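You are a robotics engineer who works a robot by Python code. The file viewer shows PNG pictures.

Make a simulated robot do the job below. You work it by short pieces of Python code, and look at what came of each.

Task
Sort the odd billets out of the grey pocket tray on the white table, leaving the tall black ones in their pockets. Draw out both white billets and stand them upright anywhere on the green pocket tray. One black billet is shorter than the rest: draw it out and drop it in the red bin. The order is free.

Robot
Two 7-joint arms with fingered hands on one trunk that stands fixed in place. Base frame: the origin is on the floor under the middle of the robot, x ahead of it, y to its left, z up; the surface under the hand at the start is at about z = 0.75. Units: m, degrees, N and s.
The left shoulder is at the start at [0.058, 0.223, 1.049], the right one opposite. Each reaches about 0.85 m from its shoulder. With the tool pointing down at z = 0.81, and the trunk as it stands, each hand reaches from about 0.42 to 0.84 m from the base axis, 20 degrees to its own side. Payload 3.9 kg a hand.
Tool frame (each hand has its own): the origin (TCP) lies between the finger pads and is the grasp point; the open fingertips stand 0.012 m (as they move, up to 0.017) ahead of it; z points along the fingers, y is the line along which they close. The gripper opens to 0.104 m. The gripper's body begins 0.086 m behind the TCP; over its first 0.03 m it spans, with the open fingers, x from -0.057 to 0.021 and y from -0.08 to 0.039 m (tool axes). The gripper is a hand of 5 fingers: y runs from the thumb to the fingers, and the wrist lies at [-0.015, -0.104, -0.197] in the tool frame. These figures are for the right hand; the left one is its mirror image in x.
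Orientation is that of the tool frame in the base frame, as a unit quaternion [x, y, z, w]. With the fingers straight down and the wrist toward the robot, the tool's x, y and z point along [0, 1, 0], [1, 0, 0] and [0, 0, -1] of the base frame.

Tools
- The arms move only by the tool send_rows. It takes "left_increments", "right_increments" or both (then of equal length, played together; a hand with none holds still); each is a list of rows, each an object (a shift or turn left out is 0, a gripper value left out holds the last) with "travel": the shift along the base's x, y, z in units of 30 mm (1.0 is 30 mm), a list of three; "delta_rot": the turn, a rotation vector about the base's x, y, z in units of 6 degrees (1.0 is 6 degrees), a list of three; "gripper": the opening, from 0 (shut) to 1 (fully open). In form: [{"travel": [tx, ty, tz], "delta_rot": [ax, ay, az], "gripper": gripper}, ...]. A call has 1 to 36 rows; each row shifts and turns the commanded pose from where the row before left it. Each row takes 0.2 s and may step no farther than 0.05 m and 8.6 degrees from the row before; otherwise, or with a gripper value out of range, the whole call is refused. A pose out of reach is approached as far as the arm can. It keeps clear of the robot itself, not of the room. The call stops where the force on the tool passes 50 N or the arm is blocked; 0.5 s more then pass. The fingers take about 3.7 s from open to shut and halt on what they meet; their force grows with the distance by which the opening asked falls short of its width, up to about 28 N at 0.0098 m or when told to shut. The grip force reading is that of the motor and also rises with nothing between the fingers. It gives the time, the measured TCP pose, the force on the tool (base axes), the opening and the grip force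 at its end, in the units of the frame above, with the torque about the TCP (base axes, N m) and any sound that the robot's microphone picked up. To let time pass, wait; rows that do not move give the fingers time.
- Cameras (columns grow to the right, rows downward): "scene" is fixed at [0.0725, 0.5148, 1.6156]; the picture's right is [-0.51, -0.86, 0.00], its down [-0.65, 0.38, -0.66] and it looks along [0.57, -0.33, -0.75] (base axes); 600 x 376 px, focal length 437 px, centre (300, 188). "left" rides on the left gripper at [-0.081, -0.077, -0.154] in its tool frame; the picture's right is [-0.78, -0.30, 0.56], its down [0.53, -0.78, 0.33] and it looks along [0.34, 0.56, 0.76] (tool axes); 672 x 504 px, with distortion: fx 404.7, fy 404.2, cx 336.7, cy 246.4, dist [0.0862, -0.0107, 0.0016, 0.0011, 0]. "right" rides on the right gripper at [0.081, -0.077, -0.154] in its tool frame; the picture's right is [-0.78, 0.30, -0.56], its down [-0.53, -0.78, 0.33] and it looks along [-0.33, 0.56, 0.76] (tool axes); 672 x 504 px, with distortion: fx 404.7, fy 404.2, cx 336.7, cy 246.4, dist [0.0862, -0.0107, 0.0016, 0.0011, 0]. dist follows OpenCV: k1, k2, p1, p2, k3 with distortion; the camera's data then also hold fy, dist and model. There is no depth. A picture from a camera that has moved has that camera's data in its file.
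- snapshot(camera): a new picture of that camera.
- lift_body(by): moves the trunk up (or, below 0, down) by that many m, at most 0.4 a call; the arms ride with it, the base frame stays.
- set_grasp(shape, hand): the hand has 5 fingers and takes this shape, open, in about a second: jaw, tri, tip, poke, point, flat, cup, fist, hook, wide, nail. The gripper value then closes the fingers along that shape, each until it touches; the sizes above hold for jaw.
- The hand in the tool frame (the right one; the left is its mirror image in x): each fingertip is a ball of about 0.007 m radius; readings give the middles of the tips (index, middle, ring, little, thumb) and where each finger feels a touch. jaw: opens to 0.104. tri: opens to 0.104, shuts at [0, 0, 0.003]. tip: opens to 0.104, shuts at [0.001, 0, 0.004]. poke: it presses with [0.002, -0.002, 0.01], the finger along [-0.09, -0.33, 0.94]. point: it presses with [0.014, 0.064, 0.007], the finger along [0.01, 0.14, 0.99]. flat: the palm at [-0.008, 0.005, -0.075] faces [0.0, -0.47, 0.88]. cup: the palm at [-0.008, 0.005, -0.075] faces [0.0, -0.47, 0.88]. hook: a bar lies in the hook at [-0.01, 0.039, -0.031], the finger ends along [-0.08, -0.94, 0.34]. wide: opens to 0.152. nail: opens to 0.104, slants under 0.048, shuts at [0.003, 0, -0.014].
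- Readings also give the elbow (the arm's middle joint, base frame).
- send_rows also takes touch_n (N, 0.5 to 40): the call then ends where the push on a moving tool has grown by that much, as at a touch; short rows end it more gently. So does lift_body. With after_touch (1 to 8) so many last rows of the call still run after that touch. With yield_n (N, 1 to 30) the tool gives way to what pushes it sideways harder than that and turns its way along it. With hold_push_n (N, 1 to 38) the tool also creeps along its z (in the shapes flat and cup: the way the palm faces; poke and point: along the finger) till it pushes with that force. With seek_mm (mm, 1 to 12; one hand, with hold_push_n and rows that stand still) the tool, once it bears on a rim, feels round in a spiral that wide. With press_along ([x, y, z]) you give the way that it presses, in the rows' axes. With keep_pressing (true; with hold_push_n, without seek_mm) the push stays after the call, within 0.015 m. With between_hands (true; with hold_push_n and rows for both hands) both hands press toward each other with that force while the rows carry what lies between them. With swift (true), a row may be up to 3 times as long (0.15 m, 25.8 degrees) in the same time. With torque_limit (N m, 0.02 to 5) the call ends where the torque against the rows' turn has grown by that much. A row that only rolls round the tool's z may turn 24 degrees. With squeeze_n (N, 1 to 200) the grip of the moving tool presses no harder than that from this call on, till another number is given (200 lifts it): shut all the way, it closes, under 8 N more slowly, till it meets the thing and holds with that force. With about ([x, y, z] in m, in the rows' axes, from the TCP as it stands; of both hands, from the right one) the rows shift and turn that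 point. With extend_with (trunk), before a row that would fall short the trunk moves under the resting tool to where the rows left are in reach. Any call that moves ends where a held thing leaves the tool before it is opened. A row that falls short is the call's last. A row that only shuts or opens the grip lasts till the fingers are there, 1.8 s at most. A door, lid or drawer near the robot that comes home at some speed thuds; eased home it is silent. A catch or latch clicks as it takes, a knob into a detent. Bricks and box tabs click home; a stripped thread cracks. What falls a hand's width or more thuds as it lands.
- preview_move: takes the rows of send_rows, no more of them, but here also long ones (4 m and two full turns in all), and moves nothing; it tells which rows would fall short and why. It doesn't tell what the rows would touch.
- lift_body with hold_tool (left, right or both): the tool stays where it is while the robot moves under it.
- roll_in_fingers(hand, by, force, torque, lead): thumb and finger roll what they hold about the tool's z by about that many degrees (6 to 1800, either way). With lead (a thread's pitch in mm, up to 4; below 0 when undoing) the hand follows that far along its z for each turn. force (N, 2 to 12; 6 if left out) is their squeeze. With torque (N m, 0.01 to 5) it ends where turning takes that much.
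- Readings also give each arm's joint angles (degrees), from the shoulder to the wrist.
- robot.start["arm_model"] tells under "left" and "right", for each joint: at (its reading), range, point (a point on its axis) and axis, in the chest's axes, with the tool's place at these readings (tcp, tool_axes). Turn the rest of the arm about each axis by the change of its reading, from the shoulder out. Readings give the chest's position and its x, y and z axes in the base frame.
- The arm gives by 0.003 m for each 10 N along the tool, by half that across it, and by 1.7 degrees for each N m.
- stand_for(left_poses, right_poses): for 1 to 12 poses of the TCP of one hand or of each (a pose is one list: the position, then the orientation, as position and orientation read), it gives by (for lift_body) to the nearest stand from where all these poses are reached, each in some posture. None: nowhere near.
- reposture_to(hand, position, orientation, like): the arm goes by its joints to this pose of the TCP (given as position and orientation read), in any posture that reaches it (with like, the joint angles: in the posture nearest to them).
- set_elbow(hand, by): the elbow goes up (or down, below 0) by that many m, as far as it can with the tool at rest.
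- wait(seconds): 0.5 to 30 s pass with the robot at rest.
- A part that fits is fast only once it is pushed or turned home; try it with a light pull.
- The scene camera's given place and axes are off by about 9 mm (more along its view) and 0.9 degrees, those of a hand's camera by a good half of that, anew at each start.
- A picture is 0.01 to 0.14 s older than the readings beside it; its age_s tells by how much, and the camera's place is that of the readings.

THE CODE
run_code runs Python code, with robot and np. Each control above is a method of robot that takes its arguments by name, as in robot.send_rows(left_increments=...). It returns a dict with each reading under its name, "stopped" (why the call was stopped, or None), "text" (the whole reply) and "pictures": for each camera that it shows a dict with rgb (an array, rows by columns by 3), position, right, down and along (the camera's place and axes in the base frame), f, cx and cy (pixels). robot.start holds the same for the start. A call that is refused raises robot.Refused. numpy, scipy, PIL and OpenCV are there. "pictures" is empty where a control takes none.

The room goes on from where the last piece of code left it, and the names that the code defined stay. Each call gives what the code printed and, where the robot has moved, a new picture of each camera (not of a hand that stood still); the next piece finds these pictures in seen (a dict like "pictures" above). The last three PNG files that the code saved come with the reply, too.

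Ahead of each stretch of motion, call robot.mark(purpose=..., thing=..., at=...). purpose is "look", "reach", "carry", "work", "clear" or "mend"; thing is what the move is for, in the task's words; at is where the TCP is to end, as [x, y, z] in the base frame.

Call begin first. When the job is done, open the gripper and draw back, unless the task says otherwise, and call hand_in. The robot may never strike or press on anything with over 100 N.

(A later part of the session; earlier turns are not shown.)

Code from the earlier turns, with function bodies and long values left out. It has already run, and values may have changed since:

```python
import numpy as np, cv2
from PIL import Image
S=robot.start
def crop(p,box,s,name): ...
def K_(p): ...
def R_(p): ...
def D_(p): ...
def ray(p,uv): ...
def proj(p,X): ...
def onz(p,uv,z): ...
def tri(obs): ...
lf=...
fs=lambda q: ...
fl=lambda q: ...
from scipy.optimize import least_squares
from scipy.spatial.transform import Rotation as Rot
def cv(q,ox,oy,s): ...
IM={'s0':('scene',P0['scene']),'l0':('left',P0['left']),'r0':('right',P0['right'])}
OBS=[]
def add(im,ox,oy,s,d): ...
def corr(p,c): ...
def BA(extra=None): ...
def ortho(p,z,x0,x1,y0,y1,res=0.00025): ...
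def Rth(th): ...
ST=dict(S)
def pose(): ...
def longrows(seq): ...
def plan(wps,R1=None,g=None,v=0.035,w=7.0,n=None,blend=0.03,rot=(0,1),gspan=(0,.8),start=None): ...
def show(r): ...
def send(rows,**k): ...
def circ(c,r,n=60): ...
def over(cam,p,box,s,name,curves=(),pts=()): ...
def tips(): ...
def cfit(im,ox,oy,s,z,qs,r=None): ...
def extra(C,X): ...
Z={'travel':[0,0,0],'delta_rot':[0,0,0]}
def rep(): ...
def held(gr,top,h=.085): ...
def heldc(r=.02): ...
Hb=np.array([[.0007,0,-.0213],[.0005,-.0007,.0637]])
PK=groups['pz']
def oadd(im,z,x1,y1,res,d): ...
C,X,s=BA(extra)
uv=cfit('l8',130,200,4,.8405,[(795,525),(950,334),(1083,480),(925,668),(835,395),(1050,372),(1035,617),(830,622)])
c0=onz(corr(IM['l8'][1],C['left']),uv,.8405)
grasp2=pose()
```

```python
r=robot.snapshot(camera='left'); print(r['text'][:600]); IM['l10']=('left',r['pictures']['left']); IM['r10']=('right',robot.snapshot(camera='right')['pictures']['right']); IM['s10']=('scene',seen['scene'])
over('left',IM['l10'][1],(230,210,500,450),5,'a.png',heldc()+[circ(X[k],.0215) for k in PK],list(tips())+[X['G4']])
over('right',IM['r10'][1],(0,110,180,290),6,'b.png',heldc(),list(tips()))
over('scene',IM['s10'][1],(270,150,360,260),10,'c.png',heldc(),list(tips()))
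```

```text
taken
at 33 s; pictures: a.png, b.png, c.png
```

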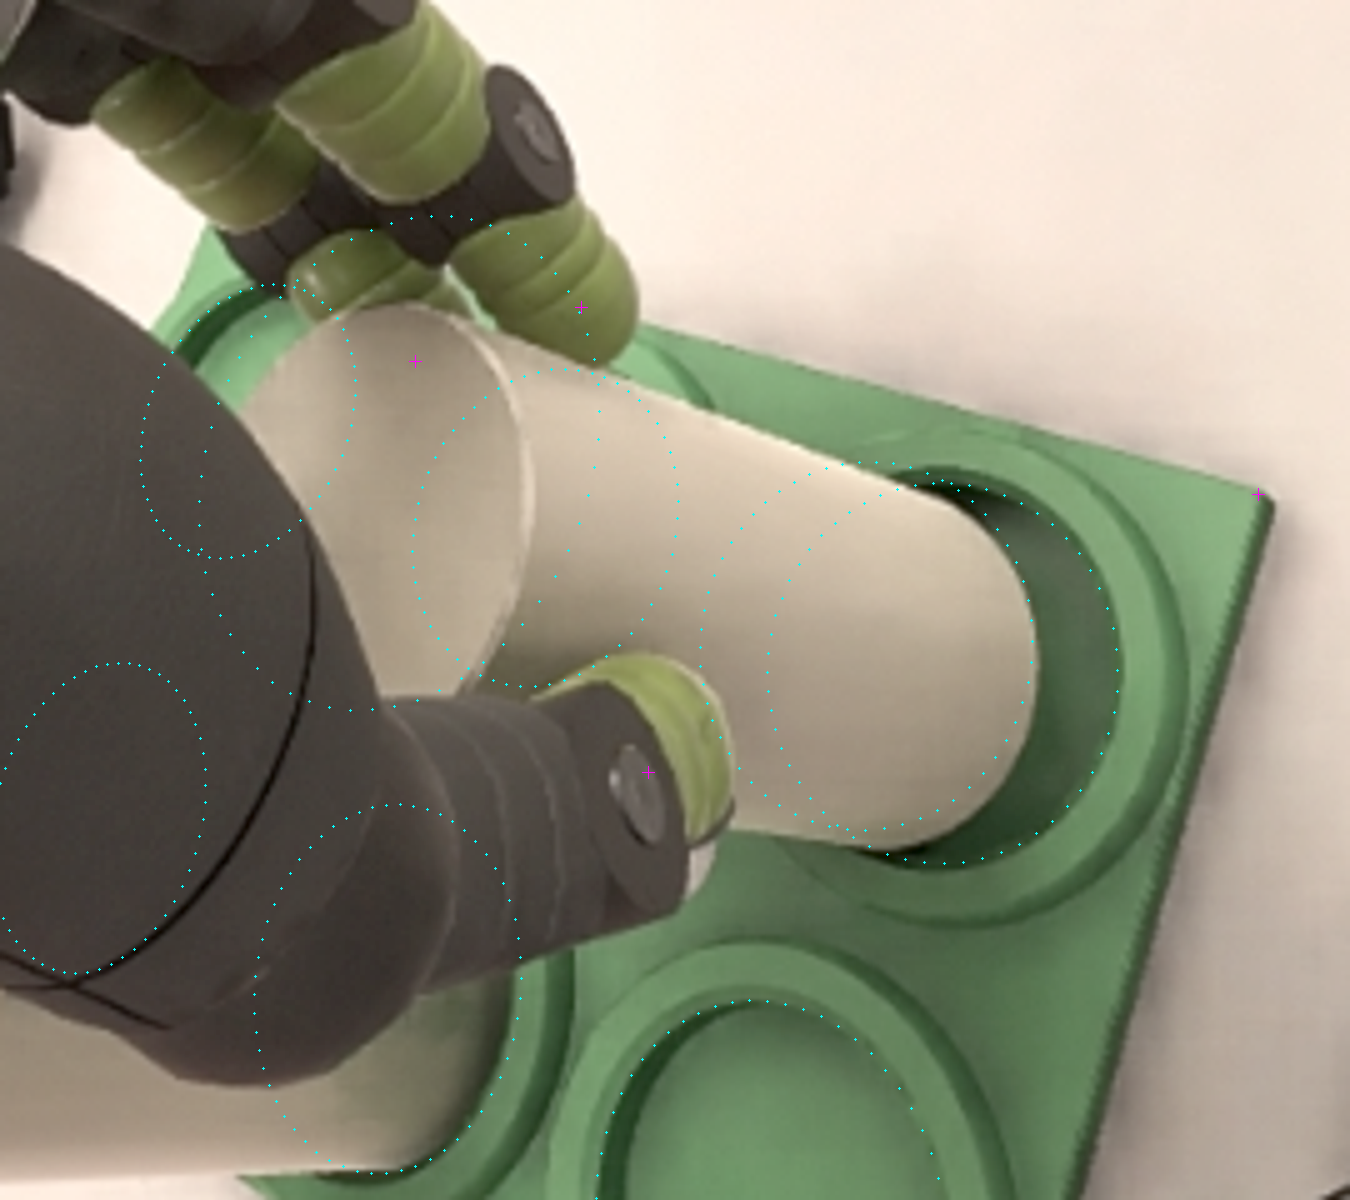

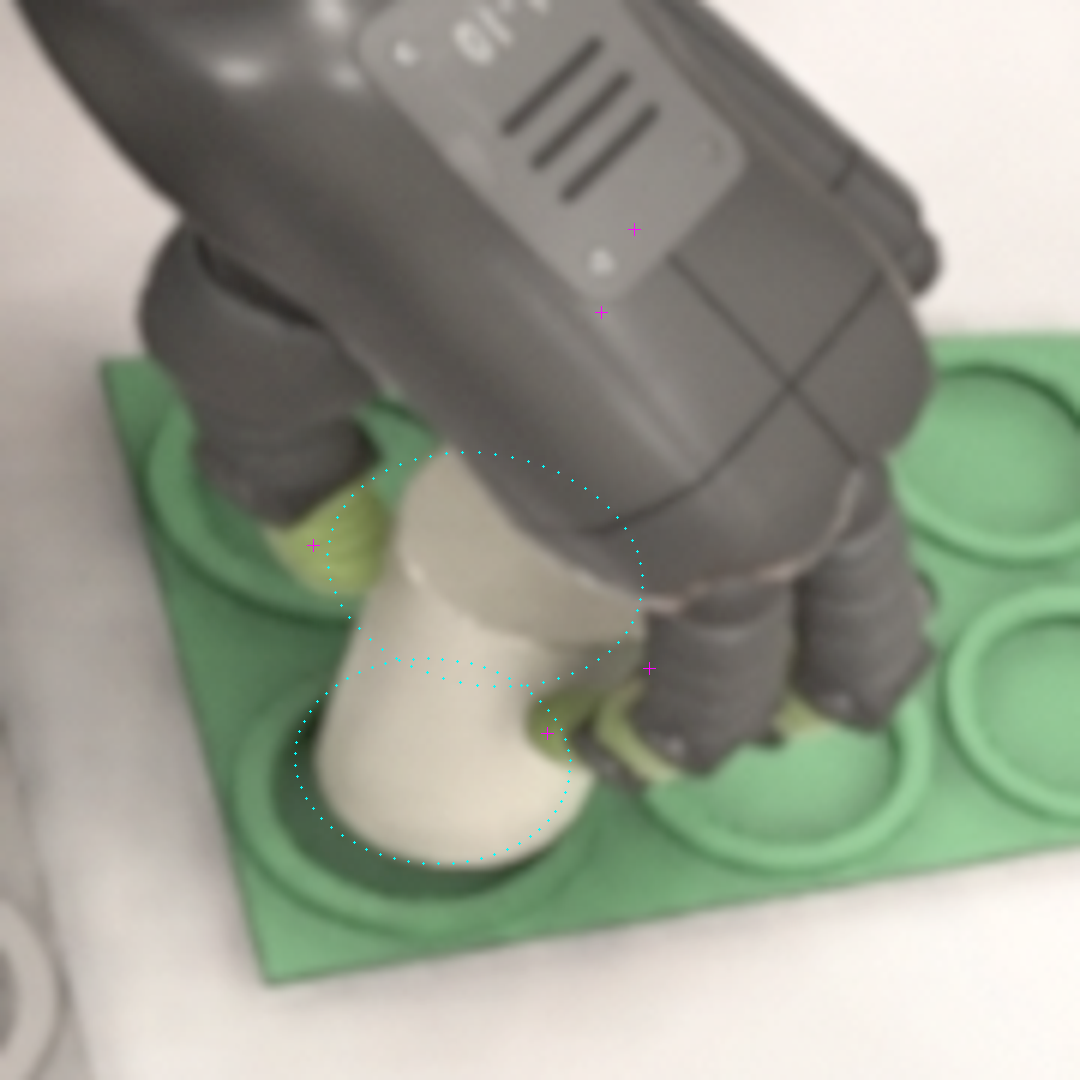

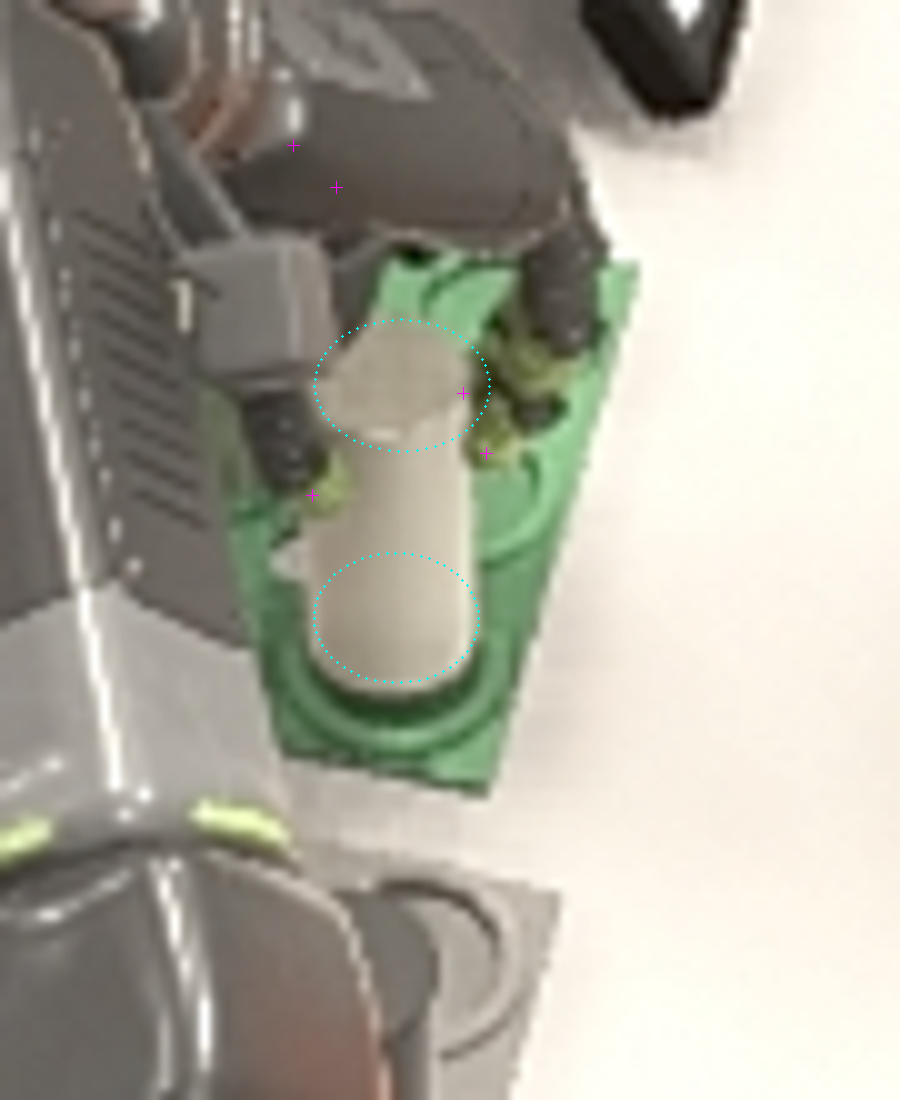

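```python
def cylfit(data,F0,T0,r=.0198,h=.085):
    def un(x):
        a=np.array([x[3],x[4],1.]); a/=np.linalg.norm(a); return x[:3],x[:3]+a*h,a
    def res(x):
        F,T,a=un(x); out=[]
        for im,box,kind,qs,w,off in data:
            cam,p=IM[im]; q=corr(p,C[cam])
            for uv in qs:
                o,d=ray(q,cv(uv,*box)); o=o+np.array(off)
                if kind=='side':
                    n=np.cross(d,a); e=abs((F-o)@n)/np.linalg.norm(n)-r
                else:
                    c=T if kind=='top' else F; P=o+d*((c-o)@a)/(d@a); e=np.linalg.norm(P-c)-r
                out.append(e*w)
        out.append((x[2]-F0[2])*.3)
        return np.array(out)
    f=least_squares(res,np.r_[F0,0,0],x_scale=[.001]*3+[.01]*2); F,T,a=un(f.x)
    print('F',F,'T',T,'tilt',np.degrees(a[:2]),'res',np.abs(f.fun).max().round(4)); return F,T,a
p,R=pose(); T0,F0=[p+R.apply(a) for a in Hb]; print(F0,T0)
bl=(230,210,5); br=(0,110,6); z3=(0,0,0); ro=(.001,0,0)
dl=[('l10',bl,'top',[(240,412),(290,347),(400,302),(490,347),(535,490),(510,615),(460,690)],1,z3),('l10',bl,'foot',[(985,528),(1025,590),(1040,665),(1020,755),(965,822),(880,849)],1,z3),('l10',bl,'side',[(650,388),(715,413),(850,464),(910,488),(750,828),(820,843)],1,z3)]
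dr=[('r10',br,'top',[(440,452),(400,515),(420,580),(490,632),(570,648),(630,635)],.5,ro),('r10',br,'foot',[(317,765),(345,822),(410,860),(470,868),(540,848),(580,805)],.5,ro),('r10',br,'side',[(360,615),(330,700)],.5,ro)]
F,T,a=cylfit(dl,F0,T0); F2_,T2_,a2=cylfit(dl+dr,F0,T0)
cfit('l10',230,210,5,.7615,[(950,429),(1065,462),(1140,555),(1165,670),(1120,820),(1040,892),(950,914),(840,888)])
cfit('r10',0,110,6,.7615,[(236,800),(275,878),(350,922),(440,935),(540,905),(598,830),(290,680)])
print('first billet check')
bl5=(270,140,3)
cylfit([('l5',bl5,'top',[(20,450),(62,380),(140,346),(210,380),(240,462),(208,572),(150,625),(115,635)],1,z3),('l5',bl5,'foot',[(470,517),(493,552),(501,592),(490,642),(455,688),(410,706),(370,703)],1,z3)],np.array([.7061,.1727,.7792]),None)
```

```text
[0.6242 0.1664 0.7736] [0.6248 0.1658 0.8586]
F [0.6252 0.1678 0.7681] T [0.6339 0.1664 0.8527] tilt [ 5.8872 -0.9136] res 0.0016
F [0.6264 0.1663 0.765 ] T [0.6359 0.1645 0.8495] tilt [ 6.4019 -1.1753] res 0.0026
circle [0.6216 0.1679 0.7615] r 0.0271 res 0.0004
circle [0.6228 0.1661 0.7615] r 0.0279 res 0.0007
first billet check
F [0.7042 0.1717 0.779 ] T [0.7053 0.1721 0.864 ] tilt [0.7495 0.2863] res 0.0005
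at 33 s; pictures: none, as the robot has not moved
```

```python
def circ3(c,a,r,n=70):
    u=np.cross(a,[0,1,0]);u/=np.linalg.norm(u);v=np.cross(a,u);t=np.linspace(0,2*np.pi,n); return c+r*(np.outer(np.cos(t),u)+np.outer(np.sin(t),v))
cs=[circ3(F,a,.0198),circ3(T,a,.0198)]
over('left',IM['l10'][1],(260,230,480,410),6,'a.png',cs)
over('right',IM['r10'][1],(30,160,140,280),9,'b.png',cs)
im=np.hstack([np.asarray(IM[k][1]['rgb'])[230:410,260:460] for k in('l5','l10')]).astype(np.uint8)
Image.fromarray(im).resize((1600,720),Image.BICUBIC).save('c.png')
```

```text
at 33 s; pictures: a.png, b.png, c.png
```

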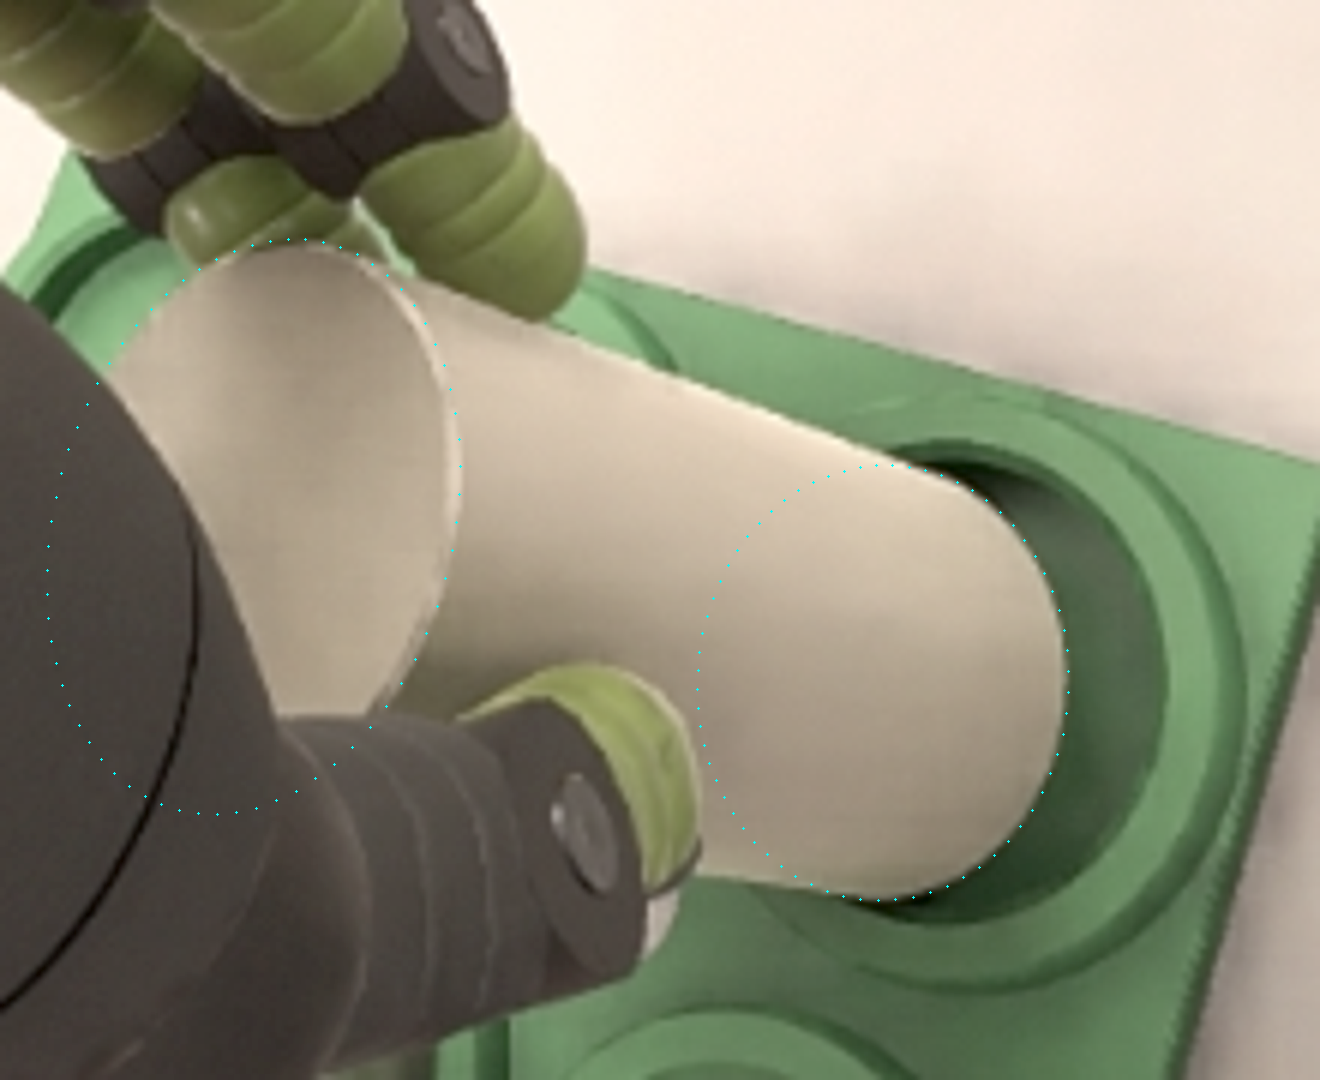

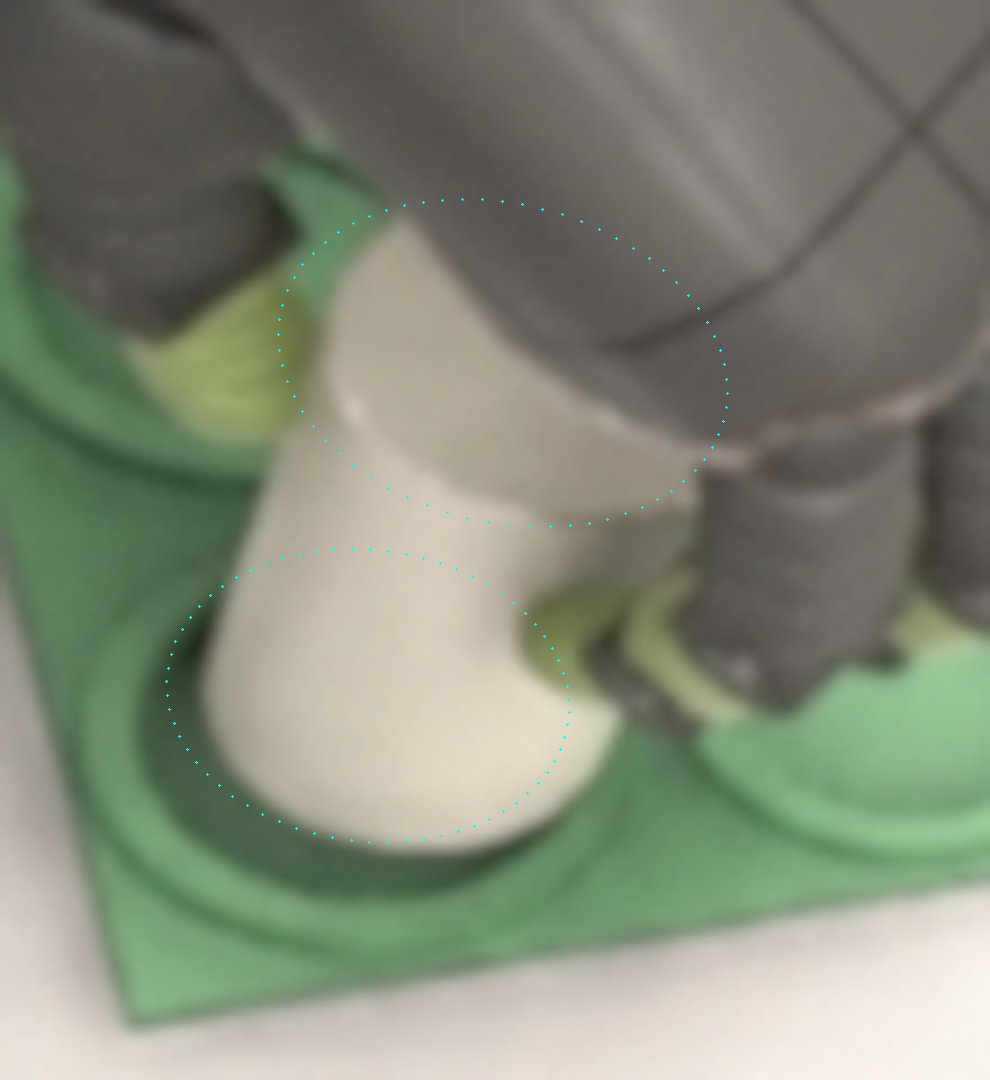

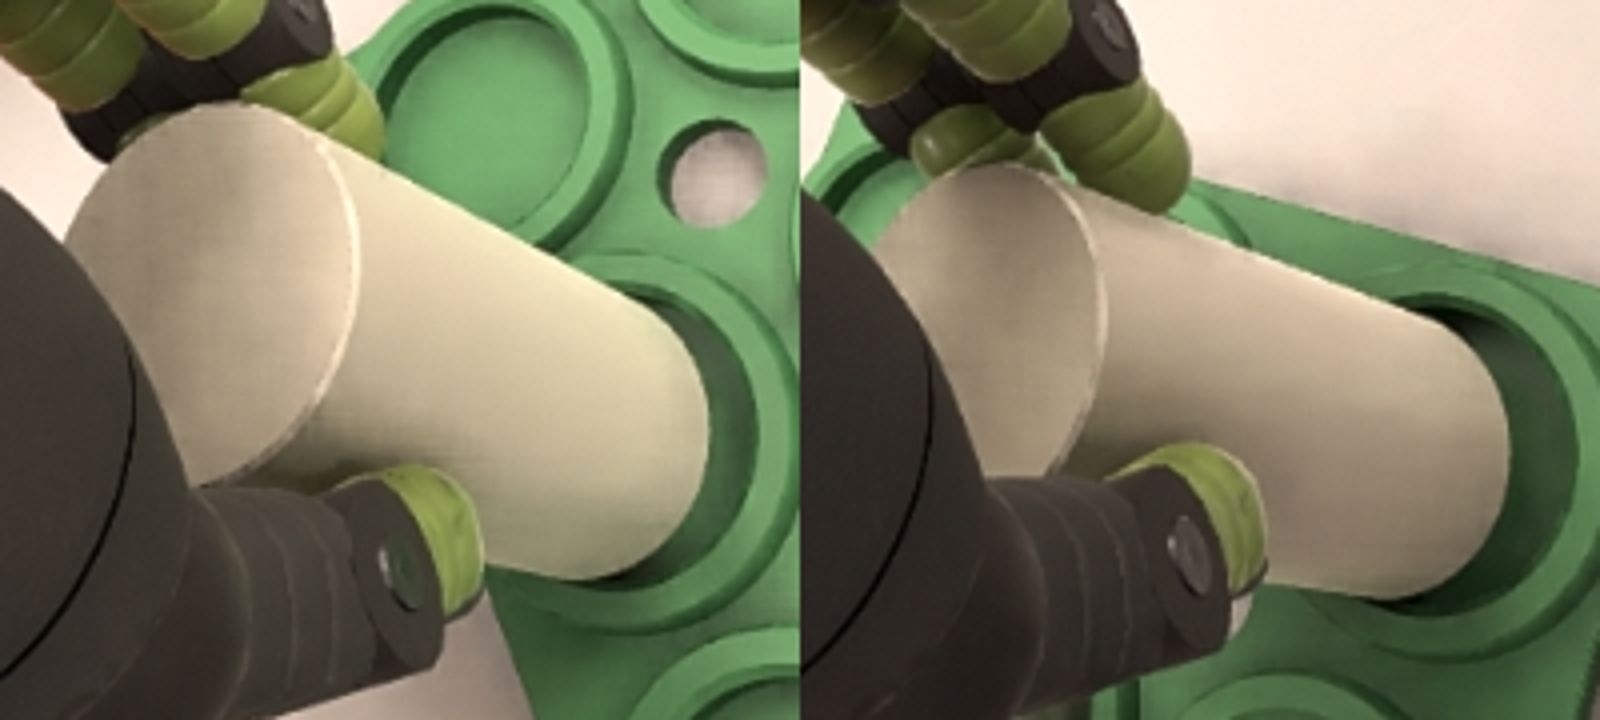

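```python
r=robot.wait(seconds=0.5); show(r)
bs=(270,150,10)
g4={k:onz(corr(IM[k][1],C[IM[k][0]]),cv(q,*b),.7565) for k,q,b in (('l10',(1263,490),bl),('r10',(266,980),br),('s10',(488,790),bs))}; print(g4)
ro=g4['l10']-g4['r10']; so=g4['l10']-g4['s10']
b9=(30,160,9)
dr=[('r10',b9,'top',[(405,218),(345,275),(326,350),(355,425),(430,487),(520,517),(620,520)],.5,ro),('r10',b9,'foot',[(203,700),(235,775),(320,835),(420,853),(520,832),(595,765)],.5,ro),('r10',b9,'side',[(265,490),(218,620)],.5,ro)]
ds=[('s10',bs,'foot',[(311,630),(335,675),(395,694),(455,675),(477,630)],.3,so),('s10',bs,'side',[(472,520),(309,590)],.3,so)]
for z0 in (.7736,.768,.763):
    F,T,a=cylfit(dl+dr+ds,np.r_[F0[:2],z0],T0)
IM['l11']=('left',robot.snapshot(camera='left')['pictures']['left'])
over('left',IM['l11'][1],(260,230,480,410),6,'a.png',[circ3(F,a,.0198),circ3(T,a,.0198)])
```

```text
stopped None t 33.0 pos [0.6239 0.1657 0.8371] th -89.9 z [-0.004 -0.002 -1.   ]
   left_wrist_force: [-1.1, 0.4, 2.5]
   left_mean force: [-0.39, 0.03, 1.61]
   left_torque: [0.01, 0.0, -0.01]
   left_gripper_width: 0.0293
   left_finger_force: 14.9
   left_fingertips: [[-0.0086, 0.0175, 0.0041], [0.0098, 0.0228, 0.0039], [0.0243, -0.0036, -0.0672], [0.0371, -0.0071, -0.0709], [0.0001, -0.0244, 0.0027]]
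   left_touch: [[-0.0041, 0.0147, 0.0031], [0.0096, 0.019, 0.0041], -, -, [0.0022, -0.0187, 0.0032]]
   left_joint angles: [82.2, 24.9, -49.9, 53.4, 91.8, -90.9, -66.5]
   left_elbow: [0.3519, 0.3469, 0.9669]
   chest position: [0.0211, 0.0007, 1.0556]
{'l10': array([0.5804, 0.1671, 0.7565]), 'r10': array([0.5815, 0.1656, 0.7565]), 's10': array([0.5792, 0.1674, 0.7565])}
F [0.6256 0.167  0.7665] T [0.6349 0.1654 0.8509] tilt [ 6.2734 -1.0728] res 0.0021
F [0.6257 0.1669 0.766 ] T [0.6351 0.1652 0.8505] tilt [ 6.3281 -1.1608] res 0.0007
F [0.6258 0.1668 0.7656] T [0.6353 0.165  0.8501] tilt [ 6.376  -1.2381] res 0.0008
at 33 s; pictures: scene, a.png
```

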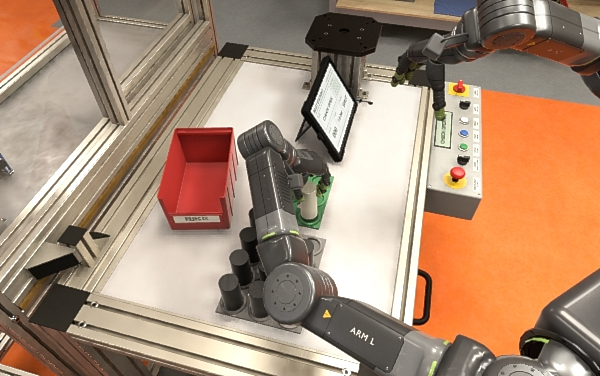

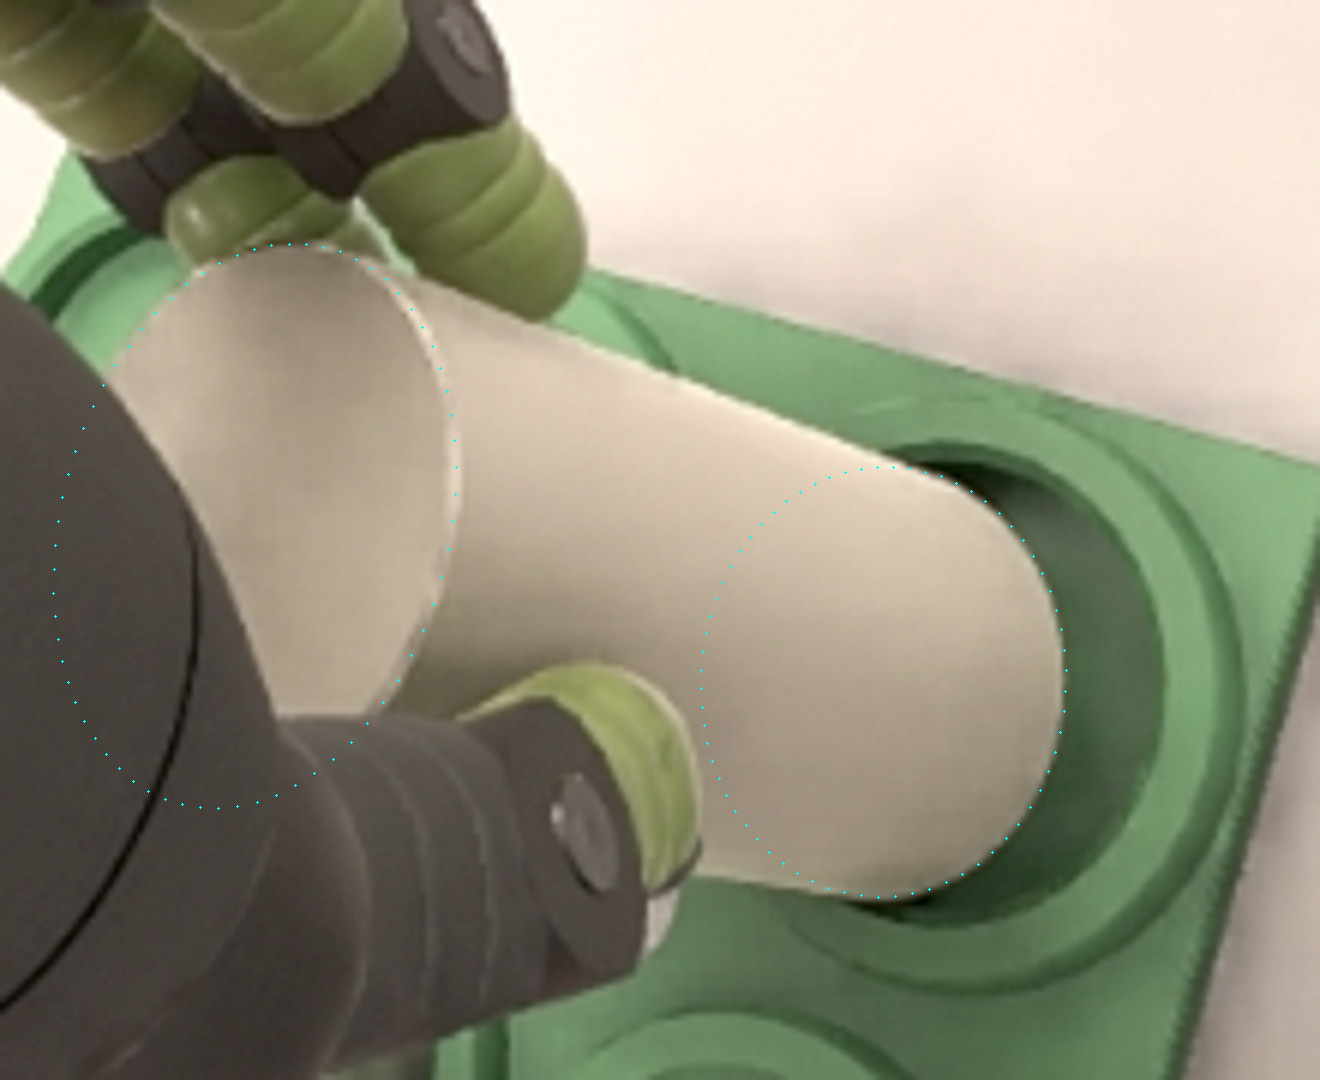

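```python
F=np.array([.6261,.1666,.765]); p,R=pose()
Rc=Rot.align_vectors([[0,0,1]],[a])[0]
Hb=R.inv().apply(np.array([F+a*.085,F])-p)
Fn=np.array([.6217,.1680,.7675]); pn=Fn+Rc.apply(p-F); print(pn,np.degrees(Rc.as_rotvec()))
robot.mark(purpose="mend",thing="second white billet",at=[float(x) for x in pn])
r=send(plan([p+(pn-p)*[.2,.2,0]+[0,0,.002],pn],Rc*R,n=5,blend=.003))
IM['l12']=('left',robot.snapshot(camera='left')['pictures']['left']); IM['r12']=('right',robot.snapshot(camera='right')['pictures']['right'])
def heldc(r=.0198):
    p,R=pose(); T,F=p+R.apply(Hb); a=(T-F)/np.linalg.norm(T-F); print('held F',F,'tilt',np.degrees(a[:2])); return [circ3(T,a,r),circ3(F,a,r)]
over('left',IM['l12'][1],(260,230,480,410),6,'a.png',heldc())
over('right',IM['r12'][1],(30,160,140,280),9,'b.png')
```

```text
[0.6115 0.1687 0.8389] [-1.2408 -6.3898  0.    ]
stopped None t 34.3 pos [0.6123 0.1693 0.8381] th -89.8 z [ 0.1139 -0.0177 -0.9933]
   left_wrist_force: [0.0, 0.4, -1.3]
   left_torque: [-0.02, 0.01, 0.01]
   left_gripper_width: 0.0286
   left_finger_force: 15.3
   left_fingertips: [[-0.0085, 0.0172, 0.0046], [0.0086, 0.0234, 0.0037], [0.0243, -0.0036, -0.0672], [0.0371, -0.0071, -0.0709], [0.001, -0.0245, 0.003]]
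   left_touch: [[-0.0049, 0.0136, 0.0039], [0.0081, 0.0191, 0.004], -, -, [0.003, -0.0184, 0.0029]]
   left_joint angles: [77.0, 31.2, -47.7, 67.7, 91.0, -85.6, -63.8]
   left_elbow: [0.3285, 0.3827, 0.9507]
   left joints allow a turn about the tool's z of: [60.0, -240.0]
   chest position: [0.0215, 0.001, 1.0555]
held F [0.623  0.1691 0.7668] tilt [-0.3758 -0.3227]
at 34 s; pictures: scene, left, a.png, b.png
```

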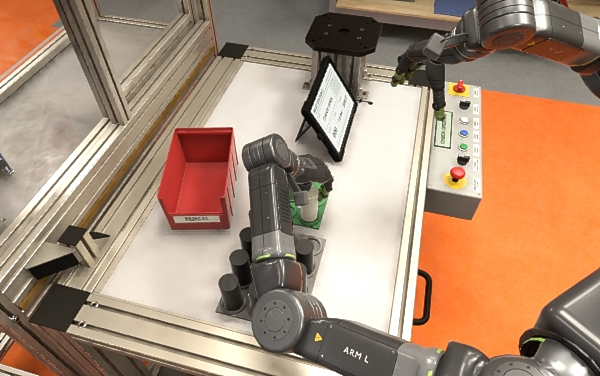

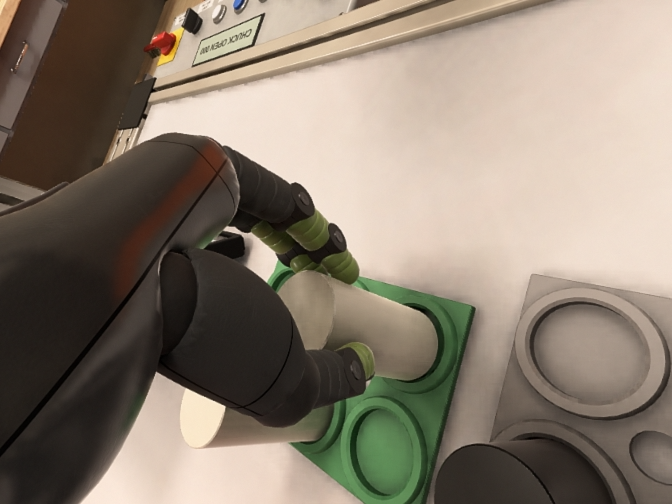

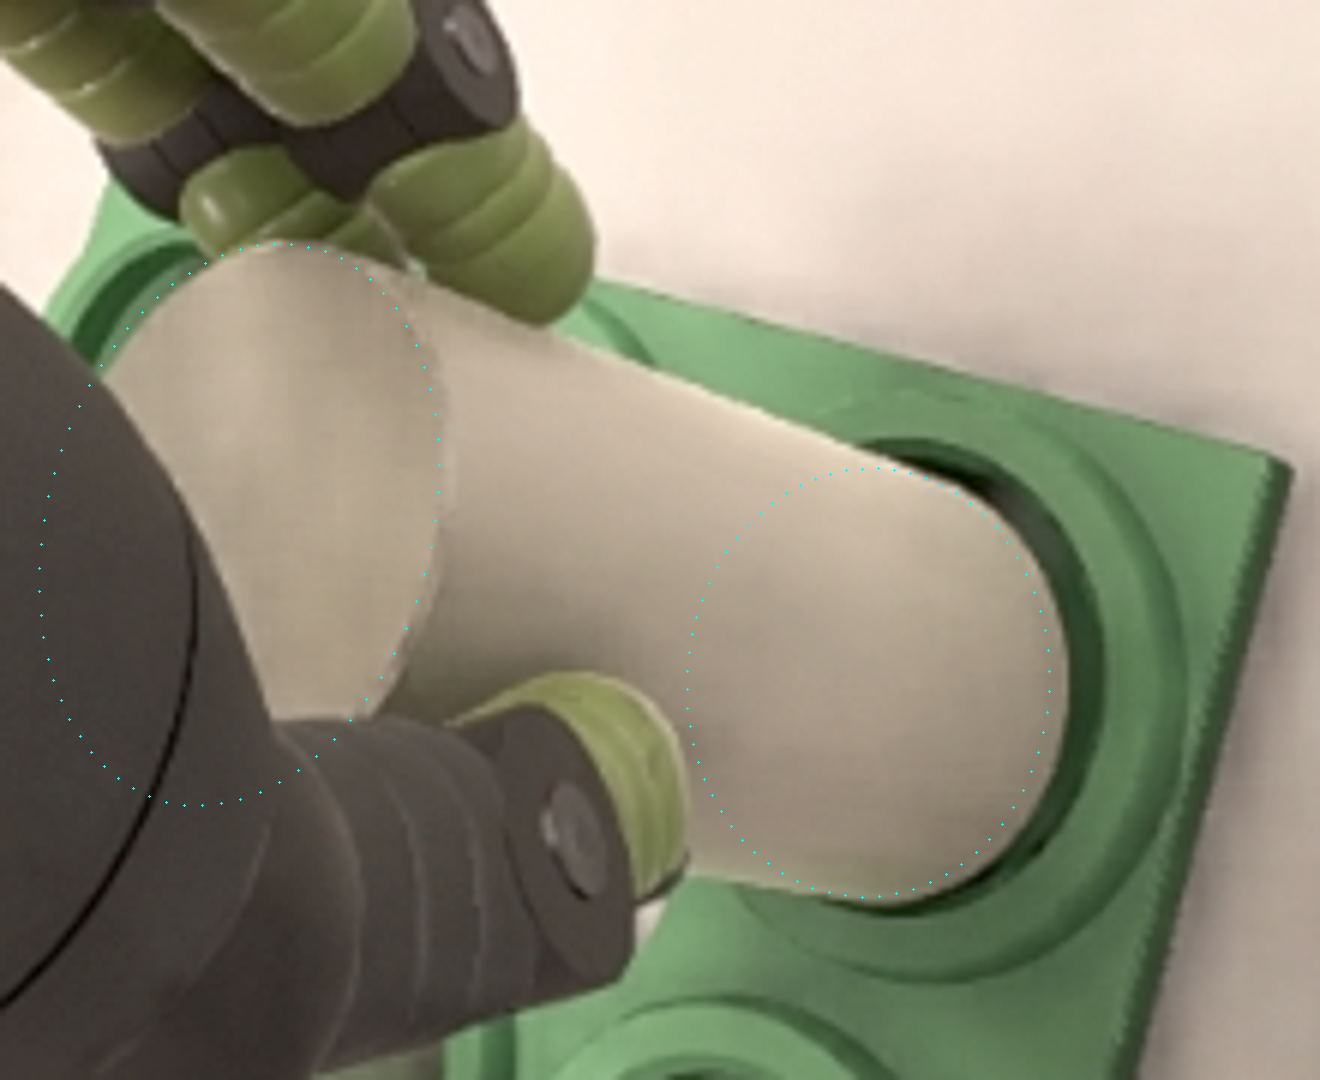

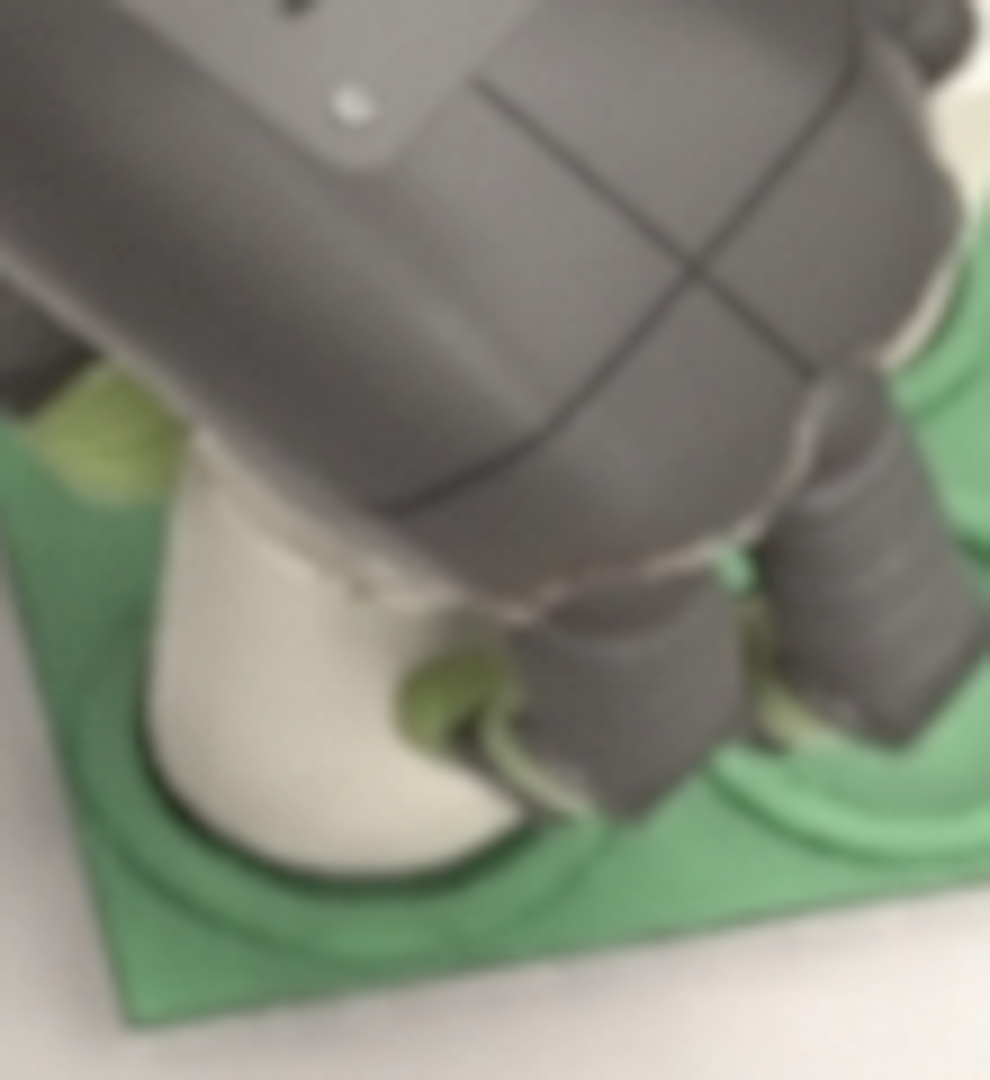

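```python
p,R=pose()
robot.mark(purpose="carry",thing="second white billet",at=[0.612,0.169,0.828])
r=send(plan([p+[0,-.0006,-.0135]],n=7),touch_n=2.5)
IM['l13']=('left',robot.snapshot(camera='left')['pictures']['left'])
over('left',IM['l13'][1],(260,230,480,410),6,'a.png',heldc())
```

```text
stopped stopped in row 7 (left hand): the force on the tool changed by as much as was asked; the commanded pose now lies on the row's line, as far along as the tool got t 36.5 pos [0.613  0.1677 0.8277] th -89.9 z [ 0.1119 -0.0179 -0.9936]
   left_wrist_force: [0.2, 0.9, -0.9]
   left_torque: [0.0, 0.02, 0.0]
   left_gripper_width: 0.0286
   left_finger_force: 15.0
   left_fingertips: [[-0.0085, 0.0172, 0.0046], [0.0076, 0.0231, 0.0038], [0.0243, -0.0036, -0.0672], [0.0371, -0.0071, -0.0709], [0.0003, -0.0237, 0.0032]]
   left_touch: [[-0.0049, 0.0138, 0.0044], [0.0082, 0.0183, 0.0046], -, -, [0.0016, -0.0189, 0.0034]]
   left_joint angles: [76.1, 30.8, -47.7, 67.0, 90.5, -84.9, -64.7]
   left_elbow: [0.3286, 0.3778, 0.943]
   left joints allow a turn about the tool's z of: [60.0, -240.0]
   chest position: [0.0214, 0.0009, 1.0555]
   stopped in row 7 (left hand): the force on the tool changed by as much as was asked; the commanded pose now lies on the row's line, as far along as the tool got
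held F [0.6235 0.1675 0.7563] tilt [-0.2631 -0.3284]
at 36 s; pictures: scene, left, a.png
```

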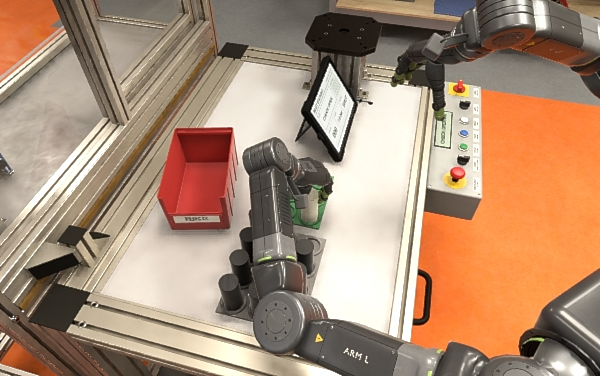

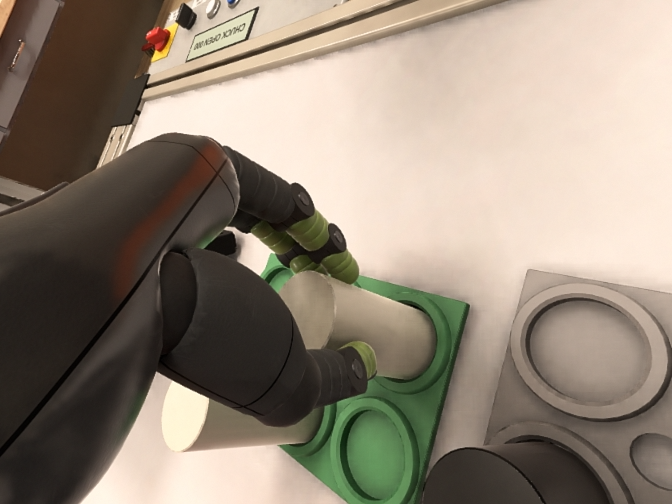

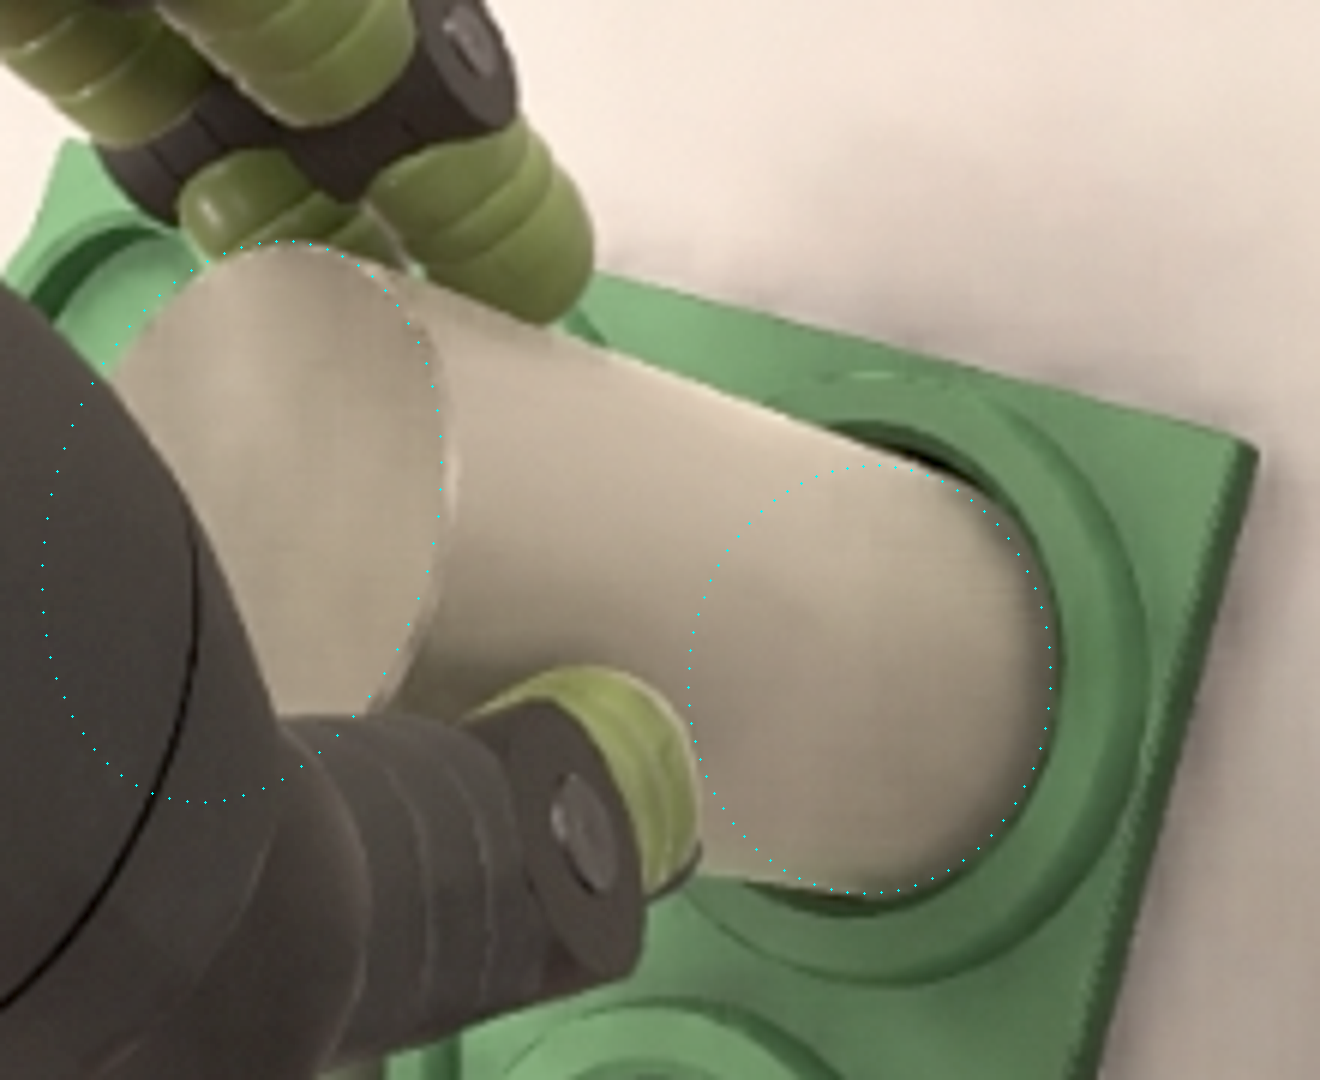

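```python
p,R=pose()
robot.mark(purpose="clear",thing="second white billet",at=[0.613,0.168,0.885])
r=send([dict(Z,gripper=0.56)])
robot.mark(purpose="reach",thing="short black billet",at=[0.591,0.253,0.802])
r=send(plan([(p[0],p[1],.884),(.5907,.2530,.884),(.5907,.2530,.858)],Rth(-91),v=.022,blend=.02,rot=(.2,.9)))
```

```text
stopped None t 38.2 pos [0.6114 0.1667 0.8244] th -89.9 z [ 0.1119 -0.0199 -0.9935]
   left_wrist_force: [-0.2, -0.3, 0.3]
   left_mean force: [0.18, 0.01, 0.05]
   left_torque: [0.02, -0.02, 0.0]
   left_gripper_width: 0.0575
   left_finger_force: 0.1
   left_fingertips: [[-0.0092, 0.0347, 0.004], [0.0079, 0.0365, 0.0038], [0.0248, -0.0079, -0.0568], [0.036, -0.0086, -0.0625], [0.0011, -0.0365, 0.0032]]
   left_joint angles: [75.9, 30.9, -47.7, 67.3, 90.5, -84.8, -64.6]
   left_elbow: [0.3286, 0.3778, 0.943]
   left joints allow a turn about the tool's z of: [60.0, -240.0]
   chest position: [0.0213, 0.0009, 1.0555]
stopped None t 40.8 pos [0.591  0.2549 0.8598] th -90.8 z [ 0.002 -0.004 -1.   ]
   left_wrist_force: [0.1, -0.5, -0.4]
   left_torque: [-0.02, 0.0, -0.01]
   left_gripper_width: 0.0575
   left_finger_force: 0.0
   left_fingertips: [[-0.0092, 0.0347, 0.004], [0.0079, 0.0365, 0.0038], [0.0248, -0.0069, -0.0548], [0.036, -0.0081, -0.0618], [0.0011, -0.0365, 0.0032]]
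   left_joint angles: [79.7, 36.3, -44.4, 60.9, 94.9, -98.3, -69.4]
   left_elbow: [0.3185, 0.408, 0.9677]
   left joints allow a turn about the tool's z of: [40.0, -250.0]
   chest position: [0.0213, 0.0012, 1.0555]
at 41 s; pictures: scene, left
```

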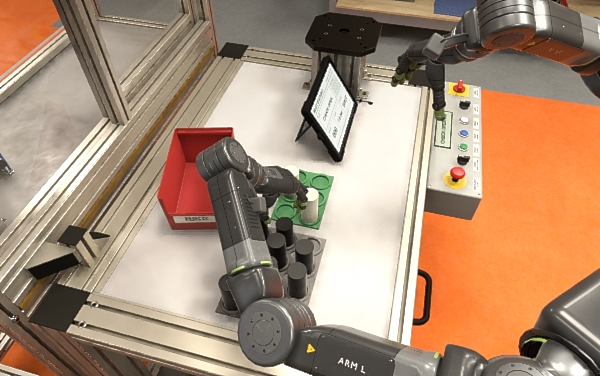

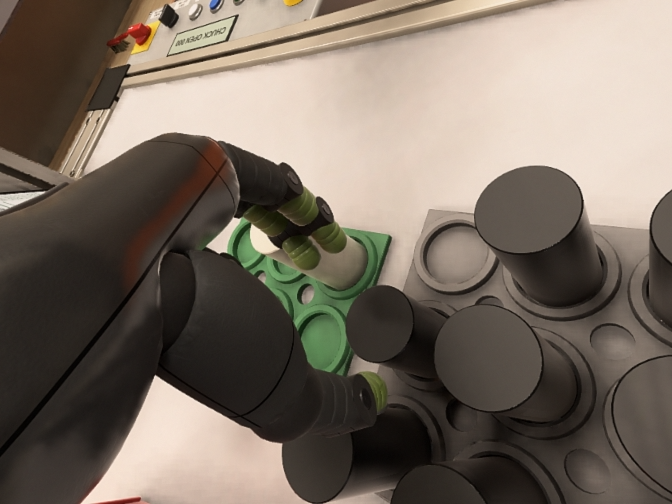

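```python
IM['l14']=('left',seen['left']); IM['s14']=('scene',seen['scene']); IM['r14']=('right',robot.snapshot(camera='right')['pictures']['right'])
def camtool(p):
    Rt=np.array([S['pictures']['left'][k] for k in('right','down','along')])@Rot.from_quat(S['left_orientation']).as_matrix()
    pt=Rot.from_quat(S['left_orientation']).inv().apply(S['pictures']['left']['position']-np.array(S['left_position']))
    R=Rot.from_matrix(R_(p).T@Rt); return p['position']-R.apply(pt),R.as_matrix()[:,2]
print(camtool(seen['left']))
X['B0']=np.array([.5907,.2531,.8205])
over('left',IM['l14'][1],(200,150,600,504),3,'a.png',[circ(X[k],.0198) for k in lf if k not in('C0','C3')]+[circ([.622,.168,.841],.0198)],list(tips()))
p,R=pose()
mk=[p+R.apply([.012,y,-.04]) for y in(.05,.06,.07)]
over('right',IM['r14'][1],(0,60,200,290),5,'b.png',[],list(tips())+mk)
over('scene',IM['s14'][1],(230,140,350,260),9,'c.png',[],list(tips())+mk)
```

```text
(array([0.5912, 0.2526, 0.858 ]), array([ 0.0015, -0.0041, -1.    ]))
at 41 s; pictures: a.png, b.png, c.png
```

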